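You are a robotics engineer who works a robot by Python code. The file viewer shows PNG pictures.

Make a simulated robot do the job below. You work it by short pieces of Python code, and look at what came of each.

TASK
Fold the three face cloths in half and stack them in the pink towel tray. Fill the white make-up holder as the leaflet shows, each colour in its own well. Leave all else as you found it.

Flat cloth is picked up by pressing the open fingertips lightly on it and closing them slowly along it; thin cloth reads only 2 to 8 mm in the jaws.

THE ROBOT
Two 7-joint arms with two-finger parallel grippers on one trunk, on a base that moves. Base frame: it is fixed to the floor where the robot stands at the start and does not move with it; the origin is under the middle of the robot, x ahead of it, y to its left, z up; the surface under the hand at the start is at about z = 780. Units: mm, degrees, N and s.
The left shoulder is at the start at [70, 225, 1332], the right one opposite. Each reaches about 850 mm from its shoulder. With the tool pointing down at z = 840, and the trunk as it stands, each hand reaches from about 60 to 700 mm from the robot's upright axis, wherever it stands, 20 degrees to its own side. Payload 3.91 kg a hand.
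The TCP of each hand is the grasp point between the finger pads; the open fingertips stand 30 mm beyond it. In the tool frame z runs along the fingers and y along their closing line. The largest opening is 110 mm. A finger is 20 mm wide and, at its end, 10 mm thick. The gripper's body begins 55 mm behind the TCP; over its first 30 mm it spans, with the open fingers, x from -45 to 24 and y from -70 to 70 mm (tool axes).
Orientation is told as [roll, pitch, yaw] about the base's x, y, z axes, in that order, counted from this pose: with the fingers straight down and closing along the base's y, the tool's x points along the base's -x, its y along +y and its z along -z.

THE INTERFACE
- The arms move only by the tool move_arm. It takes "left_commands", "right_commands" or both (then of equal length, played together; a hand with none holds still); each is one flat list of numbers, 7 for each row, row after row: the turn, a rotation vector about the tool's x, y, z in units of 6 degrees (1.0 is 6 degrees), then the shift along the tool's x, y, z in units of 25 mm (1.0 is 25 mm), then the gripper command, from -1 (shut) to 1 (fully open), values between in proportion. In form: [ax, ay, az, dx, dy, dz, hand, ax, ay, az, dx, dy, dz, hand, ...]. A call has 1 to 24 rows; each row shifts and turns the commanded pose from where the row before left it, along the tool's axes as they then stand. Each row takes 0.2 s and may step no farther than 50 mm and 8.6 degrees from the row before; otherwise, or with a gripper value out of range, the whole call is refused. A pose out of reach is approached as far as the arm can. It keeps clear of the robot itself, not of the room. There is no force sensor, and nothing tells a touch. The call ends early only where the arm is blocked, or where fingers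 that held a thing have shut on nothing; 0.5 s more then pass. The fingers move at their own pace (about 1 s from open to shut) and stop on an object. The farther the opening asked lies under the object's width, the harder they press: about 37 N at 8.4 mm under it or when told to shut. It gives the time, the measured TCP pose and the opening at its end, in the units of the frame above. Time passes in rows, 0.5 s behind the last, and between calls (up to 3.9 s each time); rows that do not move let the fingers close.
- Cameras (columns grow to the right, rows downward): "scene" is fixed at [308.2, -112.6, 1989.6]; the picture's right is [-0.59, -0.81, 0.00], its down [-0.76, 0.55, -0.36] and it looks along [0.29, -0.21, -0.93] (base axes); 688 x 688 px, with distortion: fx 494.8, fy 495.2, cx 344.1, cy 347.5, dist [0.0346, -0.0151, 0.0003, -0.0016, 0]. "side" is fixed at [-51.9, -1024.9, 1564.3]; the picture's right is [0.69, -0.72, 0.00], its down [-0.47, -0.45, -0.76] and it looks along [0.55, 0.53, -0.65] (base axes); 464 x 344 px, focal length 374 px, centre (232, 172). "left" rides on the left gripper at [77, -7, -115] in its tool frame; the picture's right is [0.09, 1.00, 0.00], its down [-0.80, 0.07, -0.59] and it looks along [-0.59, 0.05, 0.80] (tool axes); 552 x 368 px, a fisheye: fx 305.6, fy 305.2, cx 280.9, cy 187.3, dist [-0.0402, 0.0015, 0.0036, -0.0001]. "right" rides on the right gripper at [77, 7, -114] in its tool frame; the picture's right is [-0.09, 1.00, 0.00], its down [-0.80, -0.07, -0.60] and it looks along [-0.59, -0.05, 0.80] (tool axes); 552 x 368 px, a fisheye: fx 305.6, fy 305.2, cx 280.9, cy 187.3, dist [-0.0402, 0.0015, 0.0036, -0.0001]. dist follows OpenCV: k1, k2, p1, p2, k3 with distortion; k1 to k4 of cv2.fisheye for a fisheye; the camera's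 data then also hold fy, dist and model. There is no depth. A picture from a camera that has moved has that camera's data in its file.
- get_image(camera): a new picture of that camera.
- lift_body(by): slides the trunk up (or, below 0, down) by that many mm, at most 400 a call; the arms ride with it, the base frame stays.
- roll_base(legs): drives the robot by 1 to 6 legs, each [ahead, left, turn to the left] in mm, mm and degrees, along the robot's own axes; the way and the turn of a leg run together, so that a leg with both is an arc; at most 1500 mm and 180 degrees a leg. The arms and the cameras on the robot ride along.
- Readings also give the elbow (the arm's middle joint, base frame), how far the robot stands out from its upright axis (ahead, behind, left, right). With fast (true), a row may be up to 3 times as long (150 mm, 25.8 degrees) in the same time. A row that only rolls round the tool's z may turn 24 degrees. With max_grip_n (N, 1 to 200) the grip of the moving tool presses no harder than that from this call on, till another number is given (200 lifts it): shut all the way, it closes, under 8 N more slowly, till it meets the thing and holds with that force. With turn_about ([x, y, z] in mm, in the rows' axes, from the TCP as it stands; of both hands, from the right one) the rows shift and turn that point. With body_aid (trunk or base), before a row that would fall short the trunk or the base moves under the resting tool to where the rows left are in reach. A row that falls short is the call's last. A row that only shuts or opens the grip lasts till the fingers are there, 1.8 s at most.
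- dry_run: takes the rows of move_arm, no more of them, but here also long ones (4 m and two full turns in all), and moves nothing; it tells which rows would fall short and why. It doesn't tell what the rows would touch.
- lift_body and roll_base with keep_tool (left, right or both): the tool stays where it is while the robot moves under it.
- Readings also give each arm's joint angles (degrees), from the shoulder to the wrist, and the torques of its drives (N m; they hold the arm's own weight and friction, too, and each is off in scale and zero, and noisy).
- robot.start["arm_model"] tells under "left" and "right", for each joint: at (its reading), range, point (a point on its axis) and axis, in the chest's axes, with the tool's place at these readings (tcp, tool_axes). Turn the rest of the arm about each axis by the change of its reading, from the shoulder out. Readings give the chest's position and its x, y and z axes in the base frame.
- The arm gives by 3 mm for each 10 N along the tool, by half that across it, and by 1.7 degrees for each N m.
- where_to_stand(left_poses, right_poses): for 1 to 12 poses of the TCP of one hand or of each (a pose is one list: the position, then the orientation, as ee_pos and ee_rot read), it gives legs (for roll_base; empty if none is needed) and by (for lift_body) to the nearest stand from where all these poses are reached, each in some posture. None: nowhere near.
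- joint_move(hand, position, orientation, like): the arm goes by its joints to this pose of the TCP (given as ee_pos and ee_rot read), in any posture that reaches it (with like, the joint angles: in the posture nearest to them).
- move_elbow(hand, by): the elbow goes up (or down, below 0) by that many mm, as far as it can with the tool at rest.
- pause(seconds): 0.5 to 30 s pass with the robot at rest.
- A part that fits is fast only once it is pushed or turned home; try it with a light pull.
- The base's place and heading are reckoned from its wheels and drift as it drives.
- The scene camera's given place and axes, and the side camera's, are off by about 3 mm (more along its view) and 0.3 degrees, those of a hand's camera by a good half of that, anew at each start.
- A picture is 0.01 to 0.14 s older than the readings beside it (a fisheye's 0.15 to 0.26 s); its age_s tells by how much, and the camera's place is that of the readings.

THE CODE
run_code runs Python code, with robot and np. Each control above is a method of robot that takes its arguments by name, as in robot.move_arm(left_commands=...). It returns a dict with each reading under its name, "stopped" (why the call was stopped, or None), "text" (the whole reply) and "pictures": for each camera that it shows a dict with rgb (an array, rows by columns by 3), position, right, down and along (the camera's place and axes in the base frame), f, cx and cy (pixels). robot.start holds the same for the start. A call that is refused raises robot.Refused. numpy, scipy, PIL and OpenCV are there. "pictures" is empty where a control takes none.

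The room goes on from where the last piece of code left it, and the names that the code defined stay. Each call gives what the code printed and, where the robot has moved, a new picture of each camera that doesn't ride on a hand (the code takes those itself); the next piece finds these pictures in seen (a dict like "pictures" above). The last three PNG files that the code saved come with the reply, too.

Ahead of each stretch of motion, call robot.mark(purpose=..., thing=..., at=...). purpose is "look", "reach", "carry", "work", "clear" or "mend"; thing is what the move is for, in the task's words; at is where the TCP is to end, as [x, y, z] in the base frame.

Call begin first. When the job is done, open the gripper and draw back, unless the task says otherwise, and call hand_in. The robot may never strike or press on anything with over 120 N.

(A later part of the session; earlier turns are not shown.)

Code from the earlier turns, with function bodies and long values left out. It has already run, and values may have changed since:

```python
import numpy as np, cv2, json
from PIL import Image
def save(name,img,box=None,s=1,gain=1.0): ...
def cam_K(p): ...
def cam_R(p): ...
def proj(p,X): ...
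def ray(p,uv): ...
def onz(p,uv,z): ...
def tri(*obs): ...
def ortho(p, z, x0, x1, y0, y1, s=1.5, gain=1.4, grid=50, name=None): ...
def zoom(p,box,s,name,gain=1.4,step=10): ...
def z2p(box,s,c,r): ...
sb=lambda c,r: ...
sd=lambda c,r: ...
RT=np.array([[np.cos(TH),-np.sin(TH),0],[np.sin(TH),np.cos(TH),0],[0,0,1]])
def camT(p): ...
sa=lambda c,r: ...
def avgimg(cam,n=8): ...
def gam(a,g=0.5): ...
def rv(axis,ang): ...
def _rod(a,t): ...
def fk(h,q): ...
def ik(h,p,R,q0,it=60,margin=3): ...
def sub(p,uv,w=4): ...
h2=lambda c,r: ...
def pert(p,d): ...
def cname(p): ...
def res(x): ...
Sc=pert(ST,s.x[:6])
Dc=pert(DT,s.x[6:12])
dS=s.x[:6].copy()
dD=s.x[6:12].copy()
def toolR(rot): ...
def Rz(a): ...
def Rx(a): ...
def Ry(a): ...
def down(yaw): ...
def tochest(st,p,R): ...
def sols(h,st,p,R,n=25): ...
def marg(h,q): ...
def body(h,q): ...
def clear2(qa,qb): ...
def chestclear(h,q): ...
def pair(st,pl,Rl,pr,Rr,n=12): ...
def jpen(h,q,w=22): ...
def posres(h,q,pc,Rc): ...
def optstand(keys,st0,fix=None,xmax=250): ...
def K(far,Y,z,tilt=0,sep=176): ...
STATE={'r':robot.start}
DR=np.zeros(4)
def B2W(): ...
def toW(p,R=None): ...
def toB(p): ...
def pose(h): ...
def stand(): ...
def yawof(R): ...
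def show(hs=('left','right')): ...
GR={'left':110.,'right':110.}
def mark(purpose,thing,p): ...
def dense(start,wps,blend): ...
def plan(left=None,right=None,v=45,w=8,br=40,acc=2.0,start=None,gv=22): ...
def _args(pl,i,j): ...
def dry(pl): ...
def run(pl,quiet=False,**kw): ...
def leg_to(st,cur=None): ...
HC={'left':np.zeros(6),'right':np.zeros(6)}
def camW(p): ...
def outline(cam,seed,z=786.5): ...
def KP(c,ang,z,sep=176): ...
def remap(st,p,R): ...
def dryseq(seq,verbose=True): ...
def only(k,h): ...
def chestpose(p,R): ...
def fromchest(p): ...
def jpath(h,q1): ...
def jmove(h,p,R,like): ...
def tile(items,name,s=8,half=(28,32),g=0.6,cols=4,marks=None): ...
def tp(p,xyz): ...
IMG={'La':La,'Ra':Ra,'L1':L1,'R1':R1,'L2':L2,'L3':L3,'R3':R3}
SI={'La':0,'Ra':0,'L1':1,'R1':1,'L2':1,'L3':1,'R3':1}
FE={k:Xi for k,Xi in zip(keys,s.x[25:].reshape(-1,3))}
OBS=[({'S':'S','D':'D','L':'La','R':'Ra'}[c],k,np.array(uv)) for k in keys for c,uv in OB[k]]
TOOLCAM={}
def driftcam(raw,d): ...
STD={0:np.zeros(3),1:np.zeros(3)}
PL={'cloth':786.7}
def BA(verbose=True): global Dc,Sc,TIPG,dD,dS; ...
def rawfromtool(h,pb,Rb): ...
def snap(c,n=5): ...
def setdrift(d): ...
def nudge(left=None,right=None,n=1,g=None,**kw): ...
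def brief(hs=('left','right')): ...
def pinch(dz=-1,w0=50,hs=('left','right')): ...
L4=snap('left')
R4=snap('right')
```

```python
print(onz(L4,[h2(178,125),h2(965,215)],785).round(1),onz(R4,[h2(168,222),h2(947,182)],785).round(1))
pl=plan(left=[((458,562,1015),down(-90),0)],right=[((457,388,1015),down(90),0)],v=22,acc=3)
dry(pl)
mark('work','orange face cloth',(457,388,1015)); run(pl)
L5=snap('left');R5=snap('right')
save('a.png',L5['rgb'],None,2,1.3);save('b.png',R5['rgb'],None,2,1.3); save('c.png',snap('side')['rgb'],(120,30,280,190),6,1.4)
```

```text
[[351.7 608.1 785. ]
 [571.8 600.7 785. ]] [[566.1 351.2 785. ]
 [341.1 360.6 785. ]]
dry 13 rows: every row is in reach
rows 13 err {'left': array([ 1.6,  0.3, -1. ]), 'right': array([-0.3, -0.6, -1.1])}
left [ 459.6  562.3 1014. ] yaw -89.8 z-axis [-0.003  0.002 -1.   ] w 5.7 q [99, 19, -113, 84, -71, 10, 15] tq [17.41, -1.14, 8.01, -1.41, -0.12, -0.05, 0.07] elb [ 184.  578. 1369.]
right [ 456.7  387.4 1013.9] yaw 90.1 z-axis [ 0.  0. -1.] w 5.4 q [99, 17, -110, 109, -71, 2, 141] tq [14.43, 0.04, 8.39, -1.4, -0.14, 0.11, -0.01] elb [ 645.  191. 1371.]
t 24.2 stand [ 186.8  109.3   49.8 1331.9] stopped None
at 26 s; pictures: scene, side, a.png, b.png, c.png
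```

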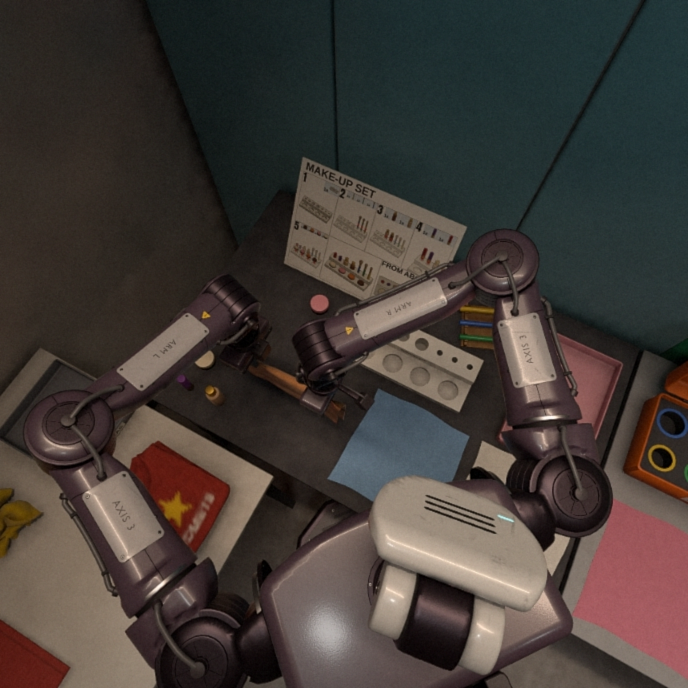

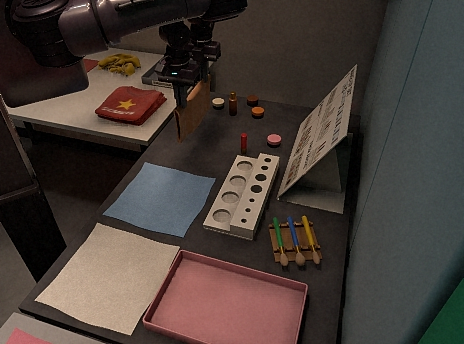

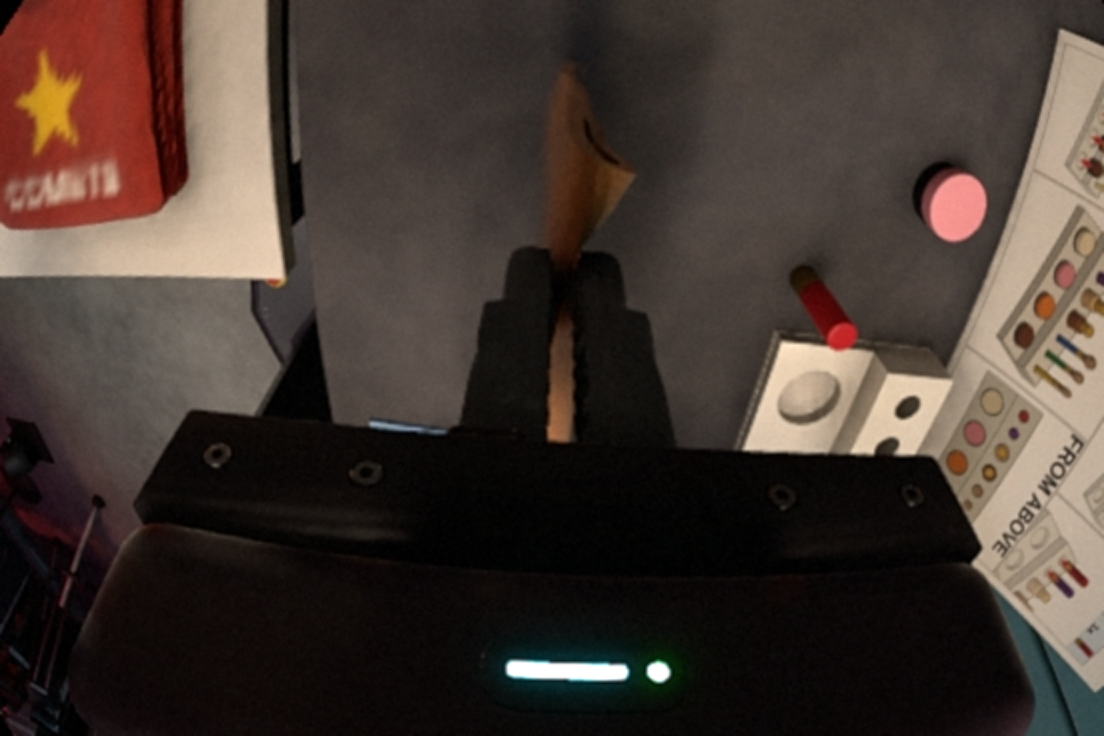

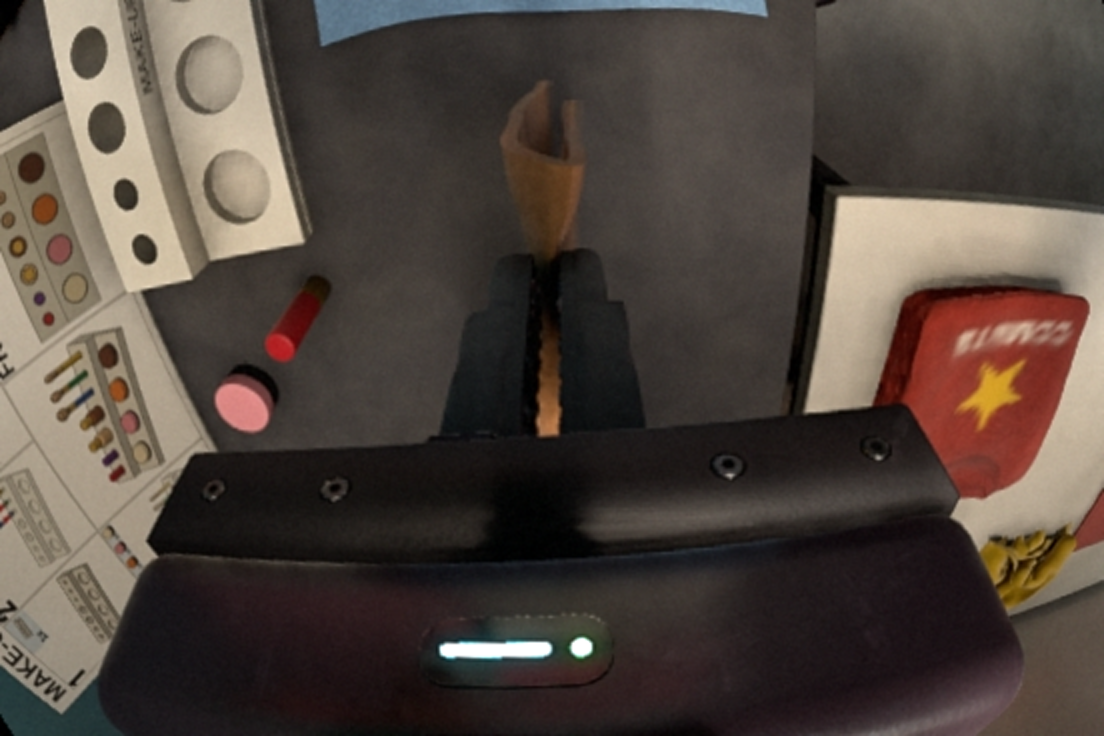

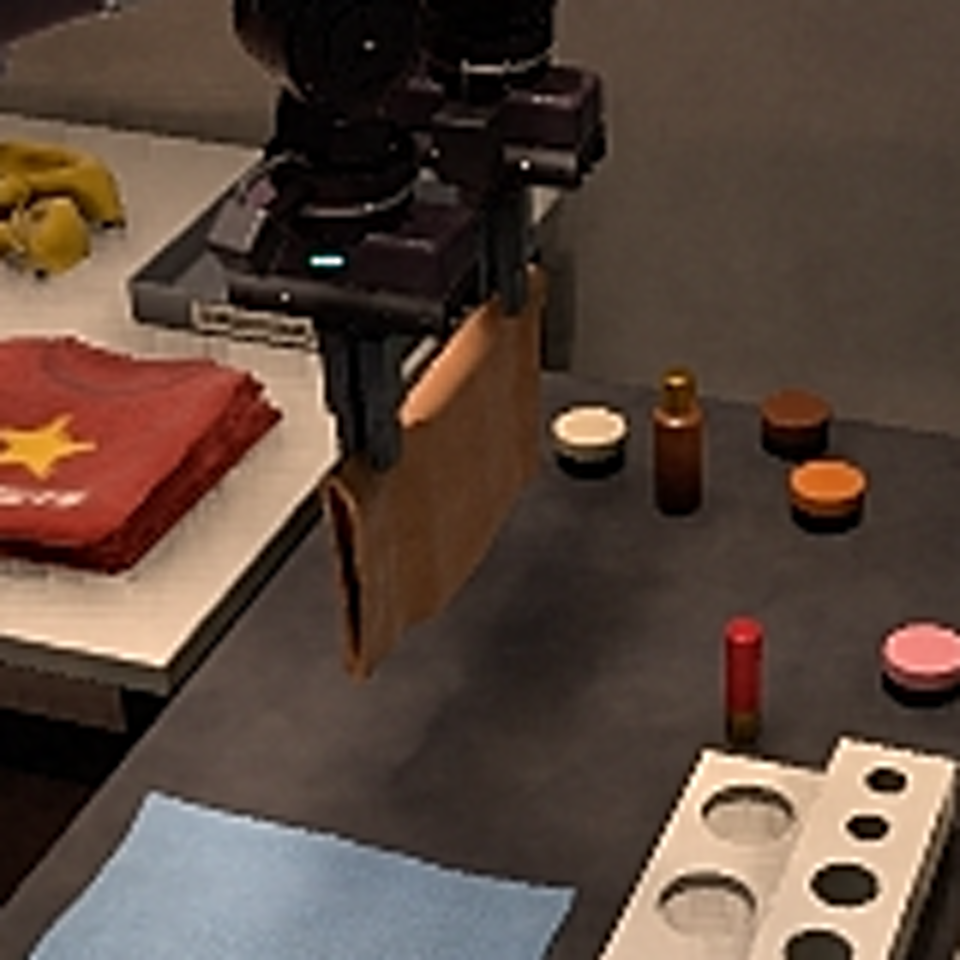

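```python
for nm,o in {'FL':[(Sc,sb(1160,178)),(Dc,sd(922,853)),(IMG['R1'],h2(513,399))],'NL':[(Sc,sb(1017,508)),(Dc,sd(543,752)),(IMG['R1'],h2(911,82)),(IMG['Ra'],h2(643,218))],'NR':[(Sc,(579.5,477.5)),(Dc,sd(431,960))],'FR':[(IMG['R1'],h2(268,208)),(IMG['Ra'],h2(93,247))]}.items(): print(nm,tri(*o)[0].round(1))
print('floor',tri((IMG['R1'],h2(292,190)),(IMG['Ra'],h2(114,236))))
def KT(Y,z,tl=0,tr=0,Xc=758,sep=175):
    # tilt>0: wrist leans to +Y; tips stay in place
    out={}
    for h,sg,yaw,t in(('left',1,180,tl),('right',-1,0,tr)):
        R=Rx(-t)@down(yaw); out[h]=(np.array([Xc+sg*sep/2,Y,z-30])-30*R[:,2],R)
    return out
print(KT(-100,900,20)['left'])
res_={}
for Bst in[(245,125,-31,1332),(245,125,-35,1332),(260,128,-33,1332),(245,125,-35,1290),(225,122,-35,1290),(260,128,-36,1332)]:
  for tl in(0,15):
    r=dryseq([(Bst,KT(-150,990,tl)),(Bst,KT(-155,928,tl)),(Bst,KT(-95,875,tl)),(Bst,KT(-40,828,tl)),(Bst,KT(-40,900,tl))],False)
    print(Bst,tl,r['text'][:130].replace('\n',' / '), '|| R:',r.get('right hand would fall short','')[:90])
```

```text
FL [913.3   5.4 813.8]
NL [598.3  10.6 809.8]
NR [ 597.9 -183.4  814.6]
FR [ 914.1 -190.6  805.1]
floor (array([ 901.14847328, -184.9446241 ,  793.80509203]), [array([0.2, 0.2]), array([-0.1, -0.2])])
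(array([845.5       , -89.7393957 , 898.19077862]), array([[ 1.00000000e+00, -1.22464680e-16,  0.00000000e+00],
       [-1.15079156e-16, -9.39692621e-01, -3.42020143e-01],
       [ 4.18853874e-17,  3.42020143e-01, -9.39692621e-01]]))
(245, 125, -31, 1332) 0 left hand would fall short: row 2 (row 2: joint 3 at its end (1 is at the shoulder); short by 52.0 mm and 0.0 degrees; another pos || R: 
(245, 125, -31, 1332) 15 every row is in reach || R: 
(245, 125, -35, 1332) 0 every row is in reach || R: 
(245, 125, -35, 1332) 15 every row is in reach || R: 
(260, 128, -33, 1332) 0 every row is in reach || R: 
(260, 128, -33, 1332) 15 every row is in reach || R: 
(245, 125, -35, 1290) 0 every row is in reach || R: 
(245, 125, -35, 1290) 15 every row is in reach || R: 
(225, 122, -35, 1290) 0 every row is in reach || R: 
(225, 122, -35, 1290) 15 every row is in reach || R: 
(260, 128, -36, 1332) 0 every row is in reach || R: 
(260, 128, -36, 1332) 15 every row is in reach || R:
at 26 s; pictures: scene, side
```

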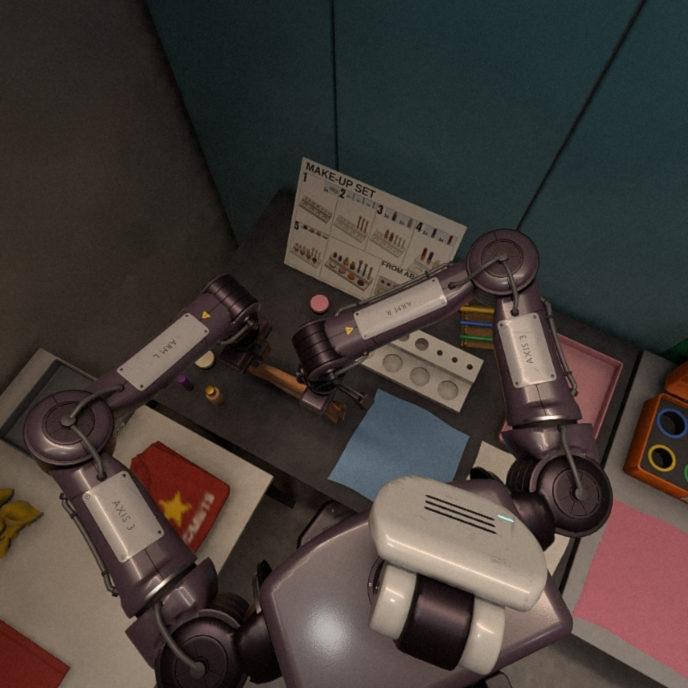

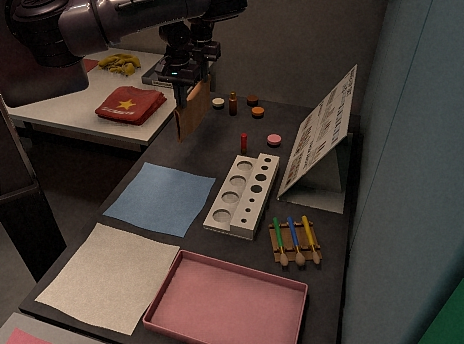

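```python
BST=(250,128,-35)
mark('carry','orange face cloth',(668,-40,826))
lg=leg_to(BST); print(lg)
r=robot.roll_base(legs=[lg]); STATE['r']=r; show()
L6=snap('left');R6=snap('right')
save('a.png',L6['rgb'],None,2,1.3);save('b.png',R6['rgb'],None,2,1.3)
```

```text
[71.4, 11.5, -84.8]
left [ 726.4 -110.  1013.7] yaw -175.3 z-axis [ 0.    -0.003 -1.   ] w 5.7 q [99, 20, -113, 84, -71, 10, 15] tq [17.24, -1.13, 8.0, -1.58, 0.1, -0.01, 0.03] elb [ 721.  168. 1368.]
right [ 552.  -120.7 1013.8] yaw 4.6 z-axis [ 0.    -0.002 -1.   ] w 5.4 q [99, 17, -110, 109, -71, 2, 141] tq [15.14, 0.01, 8.04, -1.41, -0.09, 0.08, -0.06] elb [ 372. -324. 1371.]
t 30.1 stand [ 247.7  125.8  -35.9 1331.9] stopped None
at 31 s; pictures: scene, side, a.png, b.png
```

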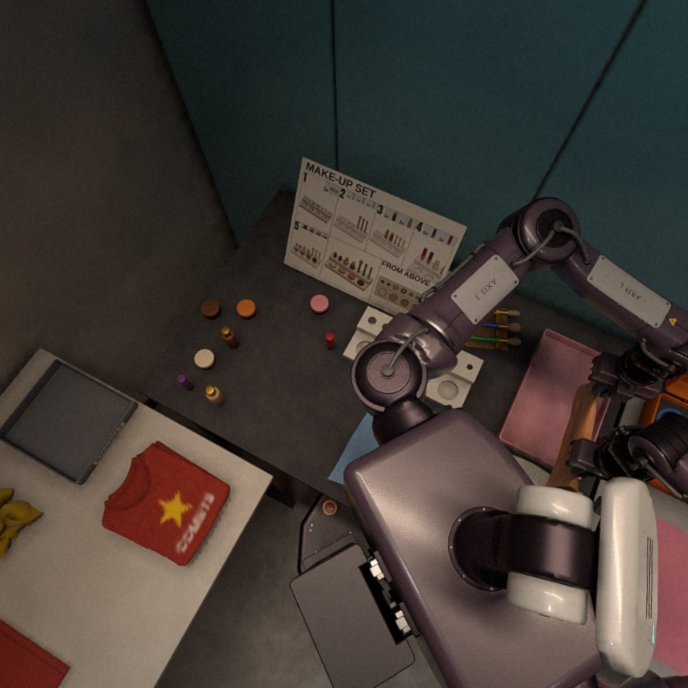

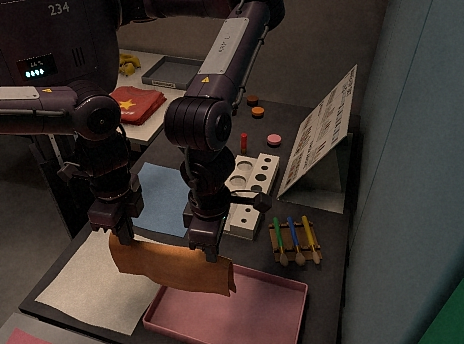

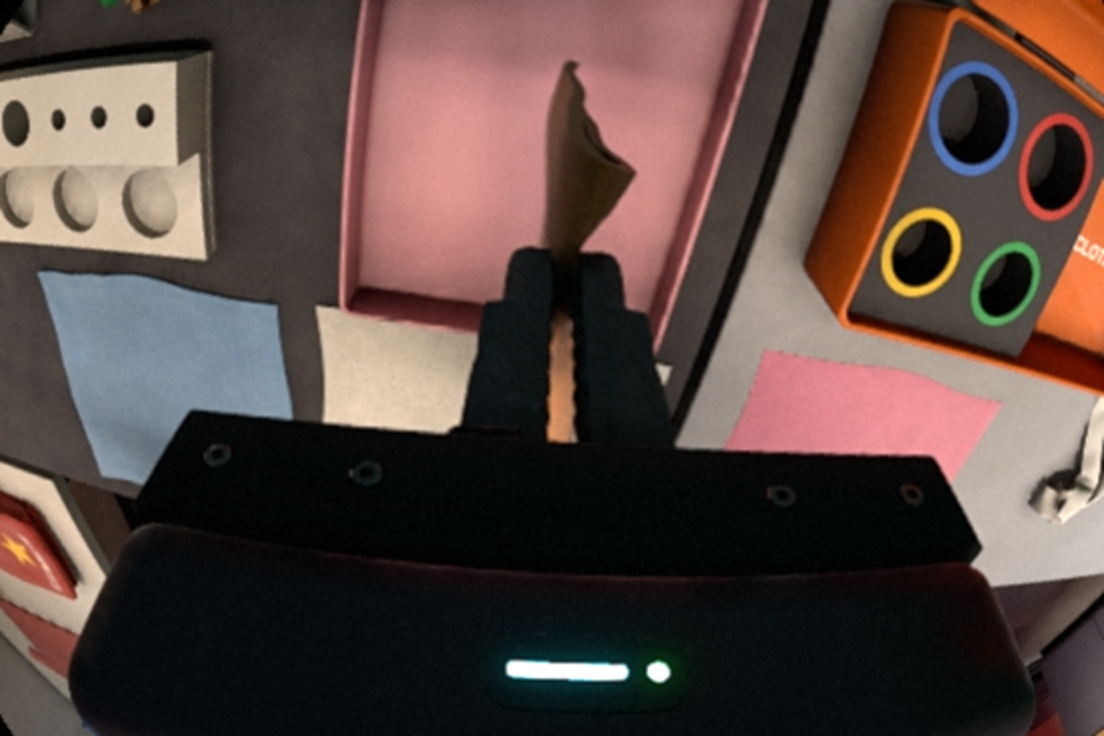

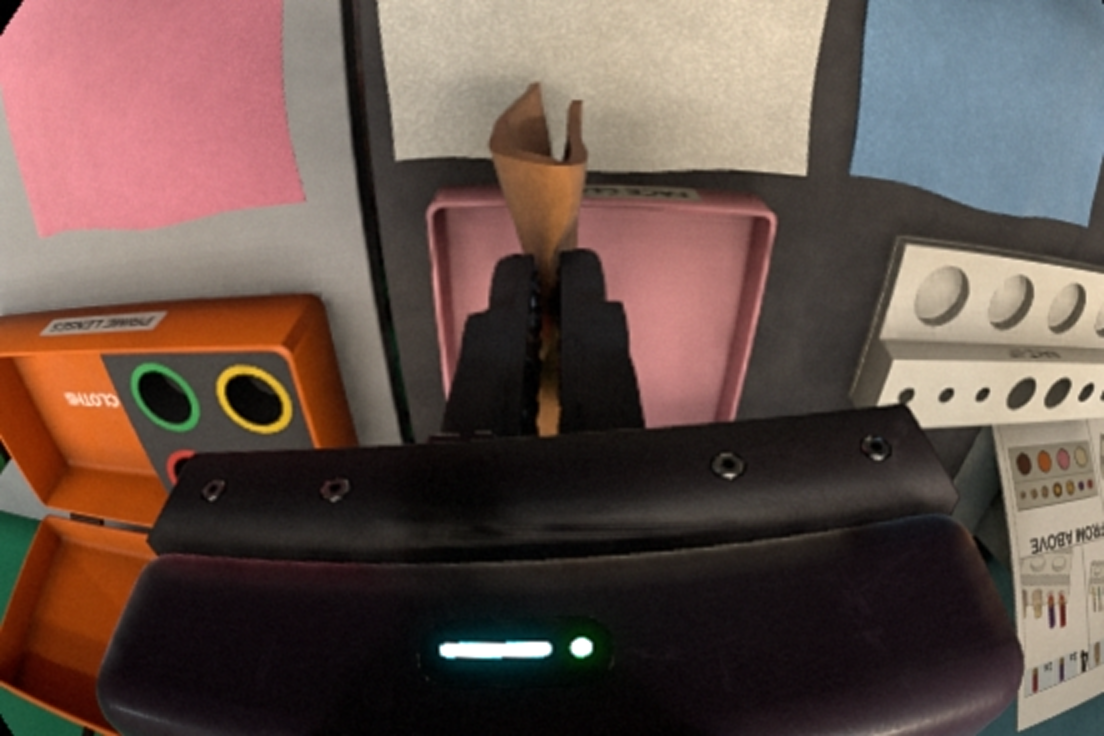

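```python
def addobs(name,img,si,d,s=2,subpix=True):
    IMG[name]=img; SI[name]=si; STD.setdefault(si,np.array([DR[0],DR[1],DR[3]]))
    for k,cr in d.items():
        uv=np.array(z2p((0,0),s,*cr))
        if subpix and k[:3] in('or_','bl_','wh_'): uv=sub(img,uv,4)
        OBS.append((name,k,uv))
addobs('L6',L6,2,{'bl_FL':(37,270),'bl_FR':(277,304),'wh_FL':(315,305),'hFR':(207,260),'h7':(145,115)})
addobs('R6',R6,2,{'wh_FR':(395,161),'wh_FL':(808,176),'bl_FR':(850,176),'bl_FL':(1089,227),'hFR':(906,243),'h7':(906,396)})
BA(); setdrift(STD[2]); show()
a=ortho(IMG['R6'],813,560,940,-230,50,2,gain=1.2); b=ortho(IMG['L6'],813,560,940,-230,50,2,gain=1.2); c=ortho(IMG['R1'],813,560,940,-230,50,2,gain=1.2)
Image.fromarray(np.hstack([a,b,c])).save('a.png')
a=ortho(IMG['Ra'],787,560,940,-230,50,2,gain=1.2); b=ortho(IMG['L6'],787,560,940,-230,50,2,gain=1.2); c=ortho(IMG['R1'],787,560,940,-230,50,2,gain=1.2)
Image.fromarray(np.hstack([a,b,c])).save('b.png')
```

```text
cost 32.346917303904206 S [-0.74  1.31  7.69 -0.16 -0.29  0.14] D [-0.76  2.43 -0.39 -0.07  0.08  0.02]
HC {'left': array([ 0.36, -0.22,  4.06, -0.1 ,  0.12,  0.07]), 'right': array([ 3.06,  0.13, -0.22, -0.12,  0.06,  0.42])} tip [ 9.48 29.71  0.7 ]
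drift {0: array([0., 0., 0.]), 1: array([-1.74, -0.99,  0.2 ]), 2: array([-0.04, -3.06,  0.95])}
planes {'cloth': (np.float64(784.87), np.float64(1.03))}
  big D wh_FL [-0. -2.]
  big S hFR [-0.2  1.3]
  big S leafTR [ 0.  -1.7]
left [ 729.5 -102.5 1013.7] yaw -174.6 z-axis [ 0.    -0.003 -1.   ] w 5.7 q [99, 20, -113, 84, -71, 10, 15] tq [17.24, -1.13, 8.0, -1.58, 0.1, -0.01, 0.03] elb [ 721.  176. 1368.]
right [ 555.3 -115.4 1013.8] yaw 5.3 z-axis [ 0.    -0.002 -1.   ] w 5.4 q [99, 17, -110, 109, -71, 2, 141] tq [15.14, 0.01, 8.04, -1.41, -0.09, 0.08, -0.06] elb [ 378. -321. 1371.]
t 30.1 stand [ 247.7  127.1  -35.2 1331.9] stopped None
at 31 s; pictures: a.png, b.png
```

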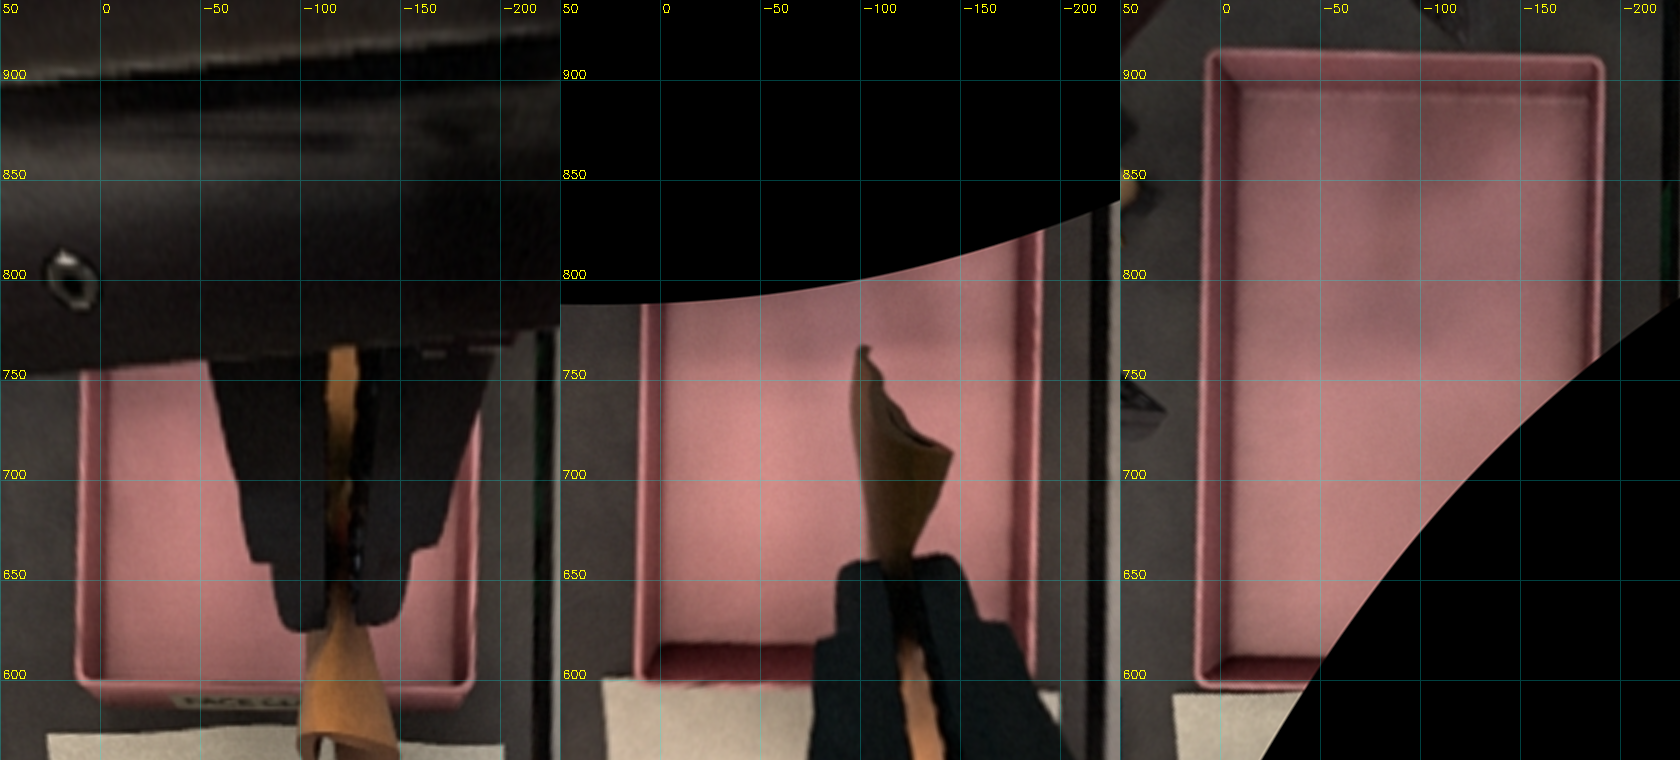

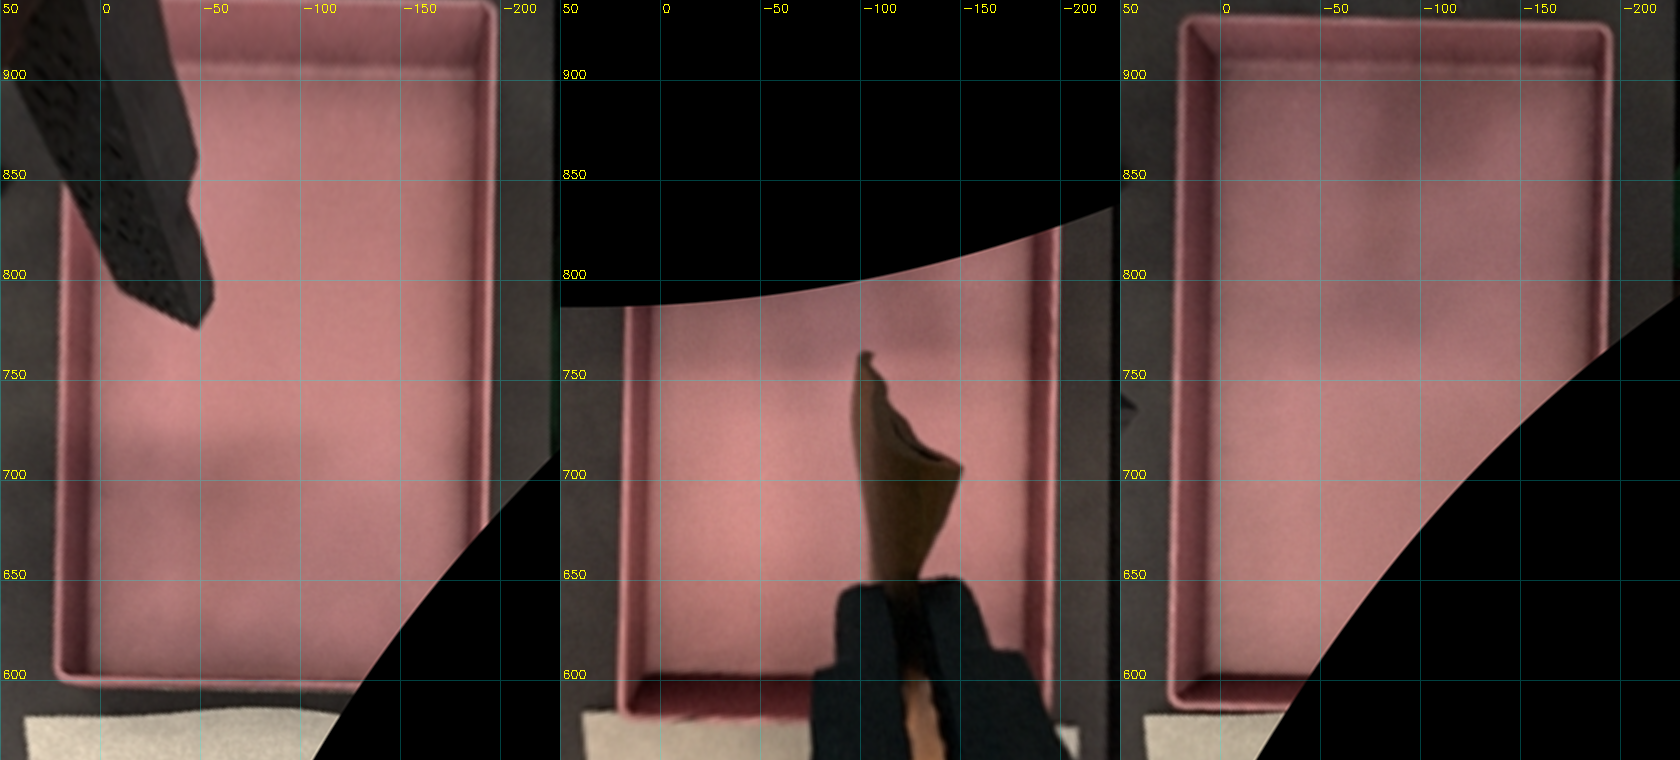

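```python
def laypath(dz=0,Xc=756,Y0=-160,Ye=-40,tl=(8,15),tr=(0,8)):
    W=[(Y0+6,975,0),(Y0,945,0),(Y0+4,926,0),(Y0+35,908,.25),(Y0+75,878,.55),(Ye-15,850,.85),(Ye,828,1)]
    Ks=[KT(y,z+dz,tl[0]+(tl[1]-tl[0])*f,tr[0]+(tr[1]-tr[0])*f,Xc) for y,z,f in W]
    return {h:[(*k[h],0) for k in Ks] for h in('left','right')}
lp=laypath()
pl=plan(**lp,v=[22,14,12,12,12,12,10],br=20,acc=3)
r=dry(pl)
if 'every row' in r['text']:
    mark('carry','orange face cloth',lp['right'][-1][0]); run(pl)
    L7=snap('left');R7=snap('right')
    save('a.png',L7['rgb'],None,2,1.3);save('b.png',R7['rgb'],None,2,1.3); save('c.png',snap('side')['rgb'],(120,200,320,344),6,1.4)
```

```text
dry 26 rows: right hand would fall short: row 12 (row 12: the arm would meet the robot's body; short by 3.0 mm and 0.0 degrees; the last pose is in reach with the trunk moved by -50.0 mm; with body_aid the robot looks for a place from which the rows are in reach)
at 31 s; pictures: scene, side
```

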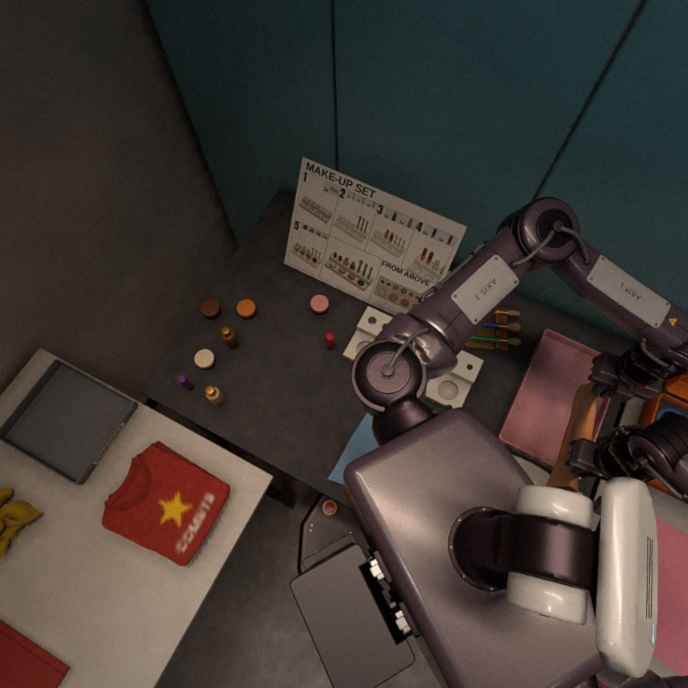

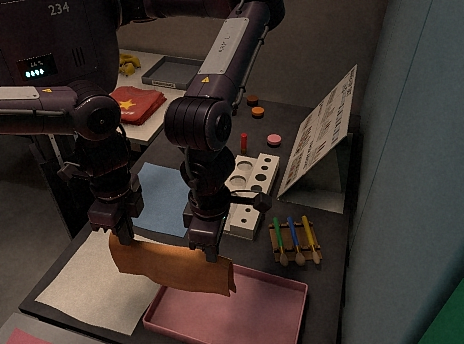

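```python
lp=laypath(tl=(8,12),tr=(0,0))
pl=plan(**lp,v=[25,15,13,13,13,13,10],br=20,acc=2.5)
r=dry(pl)
if 'every row' in r['text']:
    mark('carry','orange face cloth',lp['right'][-1][0]); run(pl)
    L7=snap('left');R7=snap('right')
    save('a.png',L7['rgb'],None,2,1.3);save('b.png',R7['rgb'],None,2,1.3); save('c.png',snap('side')['rgb'],(120,200,320,344),6,1.4)
```

```text
dry 24 rows: every row is in reach
rows 24 err {'left': array([-0. ,  0.2, -0.5]), 'right': array([-0.8,  0.3, -0.1])}
left [843.5 -33.6 826.8] yaw -180.0 z-axis [ 0.004 -0.208 -0.978] w 5.4 q [78, 28, -122, 62, -39, 9, -14] tq [17.84, -1.19, 6.33, -0.94, 0.43, 0.04, 0.09] elb [ 727.  224. 1263.]
right [667.7 -39.7 827.9] yaw -0.2 z-axis [ 0.002  0.002 -1.   ] w 5.4 q [72, -15, -119, 53, -60, 0, 128] tq [15.73, -2.97, 6.29, -1.38, -0.02, 0.2, -0.07] elb [ 454. -175. 1236.]
t 37.4 stand [ 247.7  127.1  -35.2 1332. ] stopped None
at 37 s; pictures: scene, side, a.png, b.png, c.png
```

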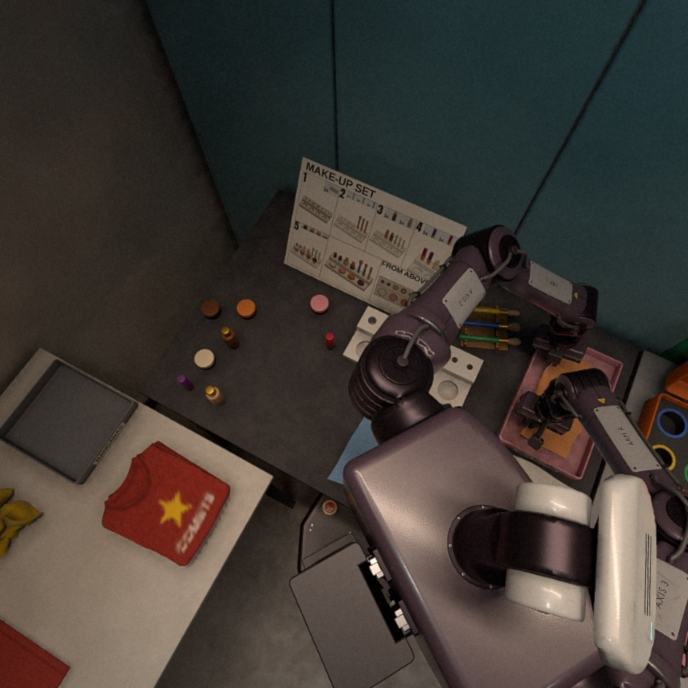

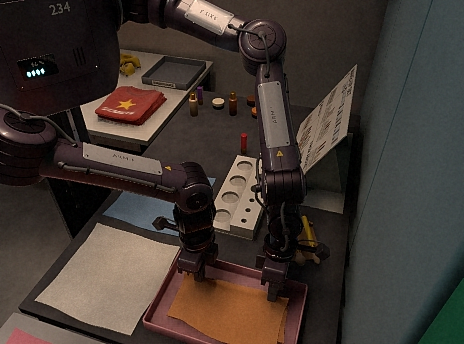

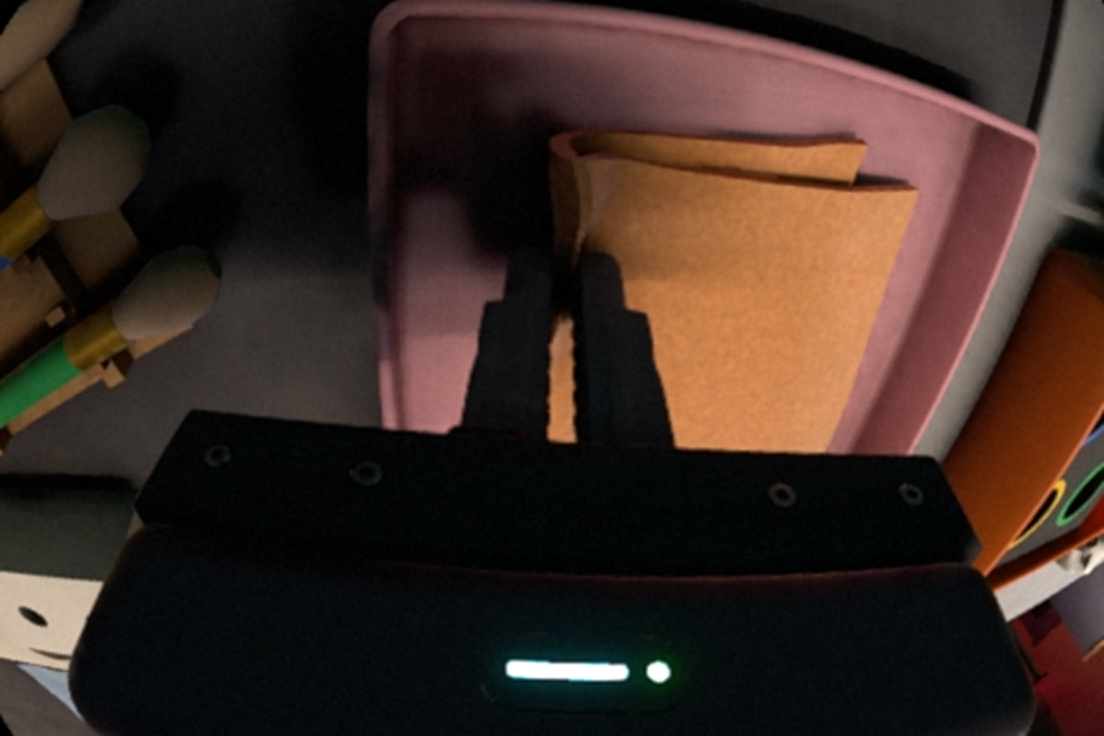

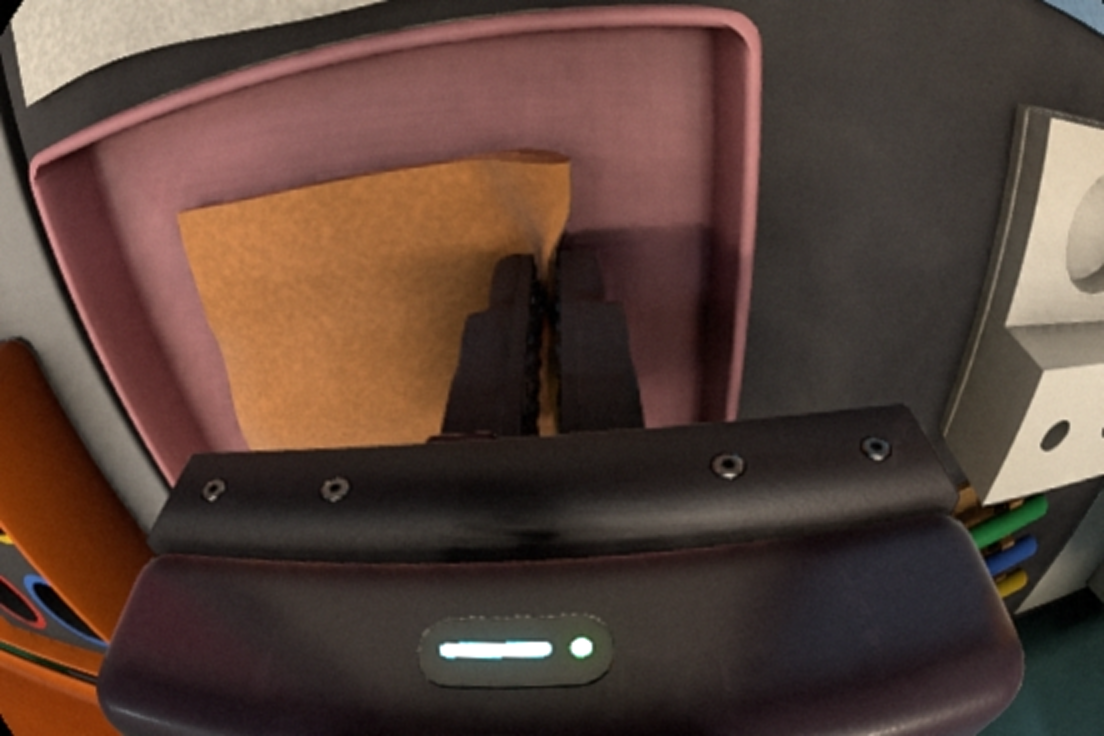

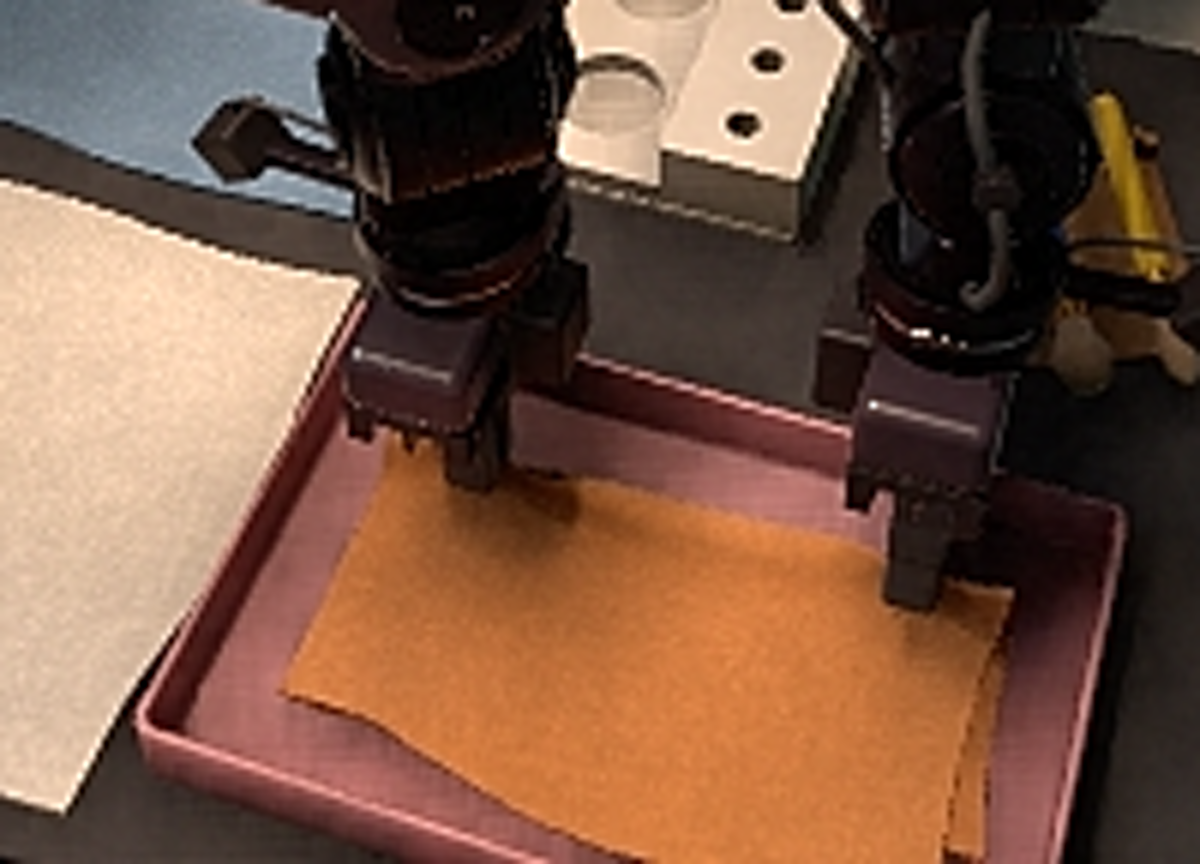

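```python
B0=stand()
up={'left':((843.5,-25,900),Rx(-12)@down(180)),'right':((668,-40,900),down(0))}
for Ast in[(140,110,20,1332),(130,115,10,1332),(110,110,15,1332),(160,120,10,1332),(150,120,0,1332)]:
    r=dryseq([(B0,up),(Ast,KP((462,196),88,930)),(Ast,KP((462,196),88,814)),(Ast,KP((462,196),88,990)),(B0,KT(-154,975,8)),(B0,KT(-156,932,8)),(B0,KT(-85,884,10)),(B0,KT(-40,834,12))],False)
    print(Ast,r.get('left hand would fall short','ok')[:110], '|| R:',r.get('right hand would fall short','ok')[:110])
```

```text
(140, 110, 20, 1332) ok || R: ok
(130, 115, 10, 1332) ok || R: ok
(110, 110, 15, 1332) ok || R: ok
(160, 120, 10, 1332) ok || R: ok
(150, 120, 0, 1332) ok || R: ok
at 37 s; pictures: scene, side
```

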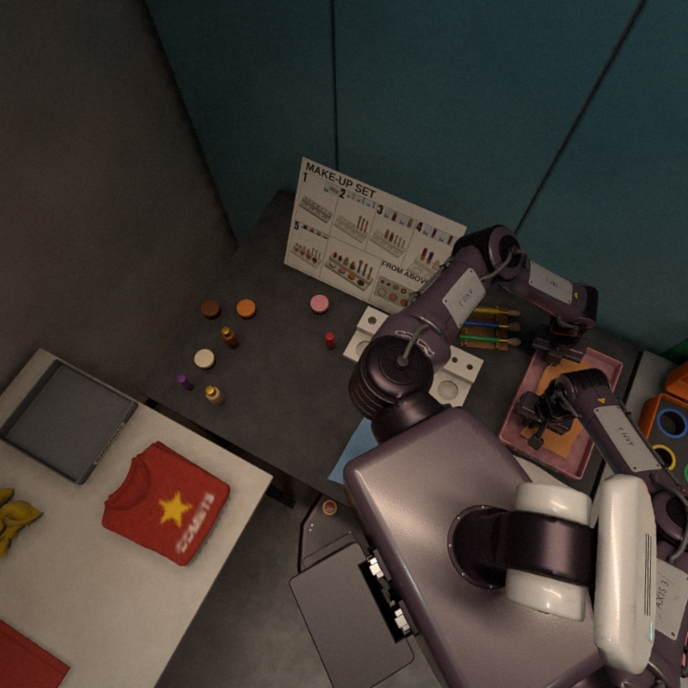

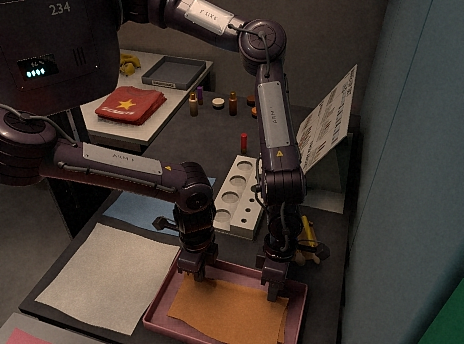

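```python
for ang in(-1.5,):
  for via in[(520,960),(480,950),(560,970)]:
    r=dryseq([(B0,up),(B0,KP((600,-70),0,915)),(B0,KP((457.5,-89),ang,870)),(B0,KP((457.5,-89),ang,814)),(B0,KP((470,-89),ang,900)),(B0,KP((via[0],-100),ang,via[1])),(B0,KT(-154,975,8)),(B0,KT(-156,932,8)),(B0,KT(-85,884,10)),(B0,KT(-40,834,12))],False)
    print(ang,via,r.get('left hand would fall short','ok')[:110], '|| R:',r.get('right hand would fall short','ok')[:110])
r=dryseq([(B0,up),(B0,KP((600,-70),30,915)),(B0,KP((462,-85),88,870)),(B0,KP((462,-85),88,814)),(B0,KP((470,-85),88,960)),(B0,KT(-154,975,8))],False)
print('side by side',r.get('left hand would fall short','ok')[:110], '|| R:',r.get('right hand would fall short','ok')[:110])
```

```text
-1.5 (520, 960) ok || R: ok
-1.5 (480, 950) ok || R: ok
-1.5 (560, 970) ok || R: ok
side by side ok || R: ok
at 37 s; pictures: scene, side
```

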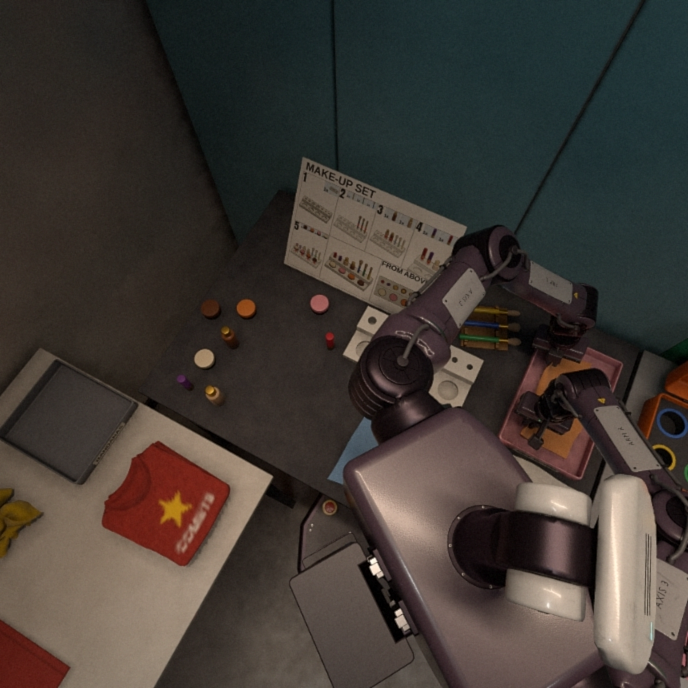

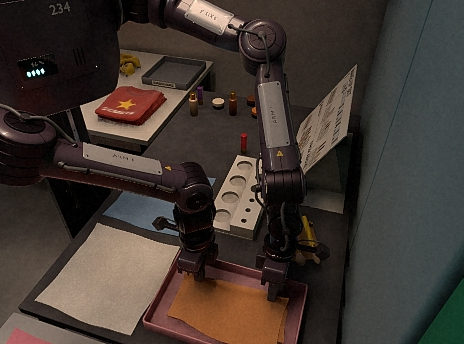

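```python
def release_cloth(zup=885):
    pl_,pr_=pose('left'),pose('right')
    mark('clear','face cloth',[pr_[0][0],pr_[0][1],zup])
    pl=plan(left=[(*pl_,26),(pl_[0]+[0,6,25],pl_[1],26),((pl_[0][0]-4,pl_[0][1]+6,zup),pl_[1],26)],right=[(*pr_,26),(pr_[0]+[0,2,25],pr_[1],26),((pr_[0][0]-4,pr_[0][1],zup),pr_[1],26)],v=[10,12,25],gv=9,br=[0,10])
    r=dry(pl)
    if 'every row' in r['text']: run(pl)
release_cloth()
L8=snap('left');R8=snap('right')
save('a.png',L8['rgb'],None,2,1.3);save('b.png',R8['rgb'],None,2,1.3); save('c.png',snap('side')['rgb'],(120,200,320,344),6,1.4)
```

```text
dry 9 rows: every row is in reach
rows 9 err {'left': array([-0.2, -0.7,  0. ]), 'right': array([ 0.8,  0.1, -0.2])}
left [839.3 -28.3 885. ] yaw -180.0 z-axis [ 0.    -0.21  -0.978] w 25.5 q [85, 34, -120, 73, -45, 7, -12] tq [16.98, -0.97, 7.53, -0.8, 0.43, -0.02, 0.15] elb [ 736.  251. 1299.]
right [664.5 -39.6 884.8] yaw -0.2 z-axis [-0.002  0.002 -1.   ] w 26.4 q [79, -11, -113, 64, -66, -1, 132] tq [16.09, -2.59, 7.39, -0.8, 0.01, 0.0, -0.01] elb [ 454. -200. 1267.]
t 45.4 stand [ 247.7  127.1  -35.2 1332. ] stopped None
at 45 s; pictures: scene, side, a.png, b.png, c.png
```

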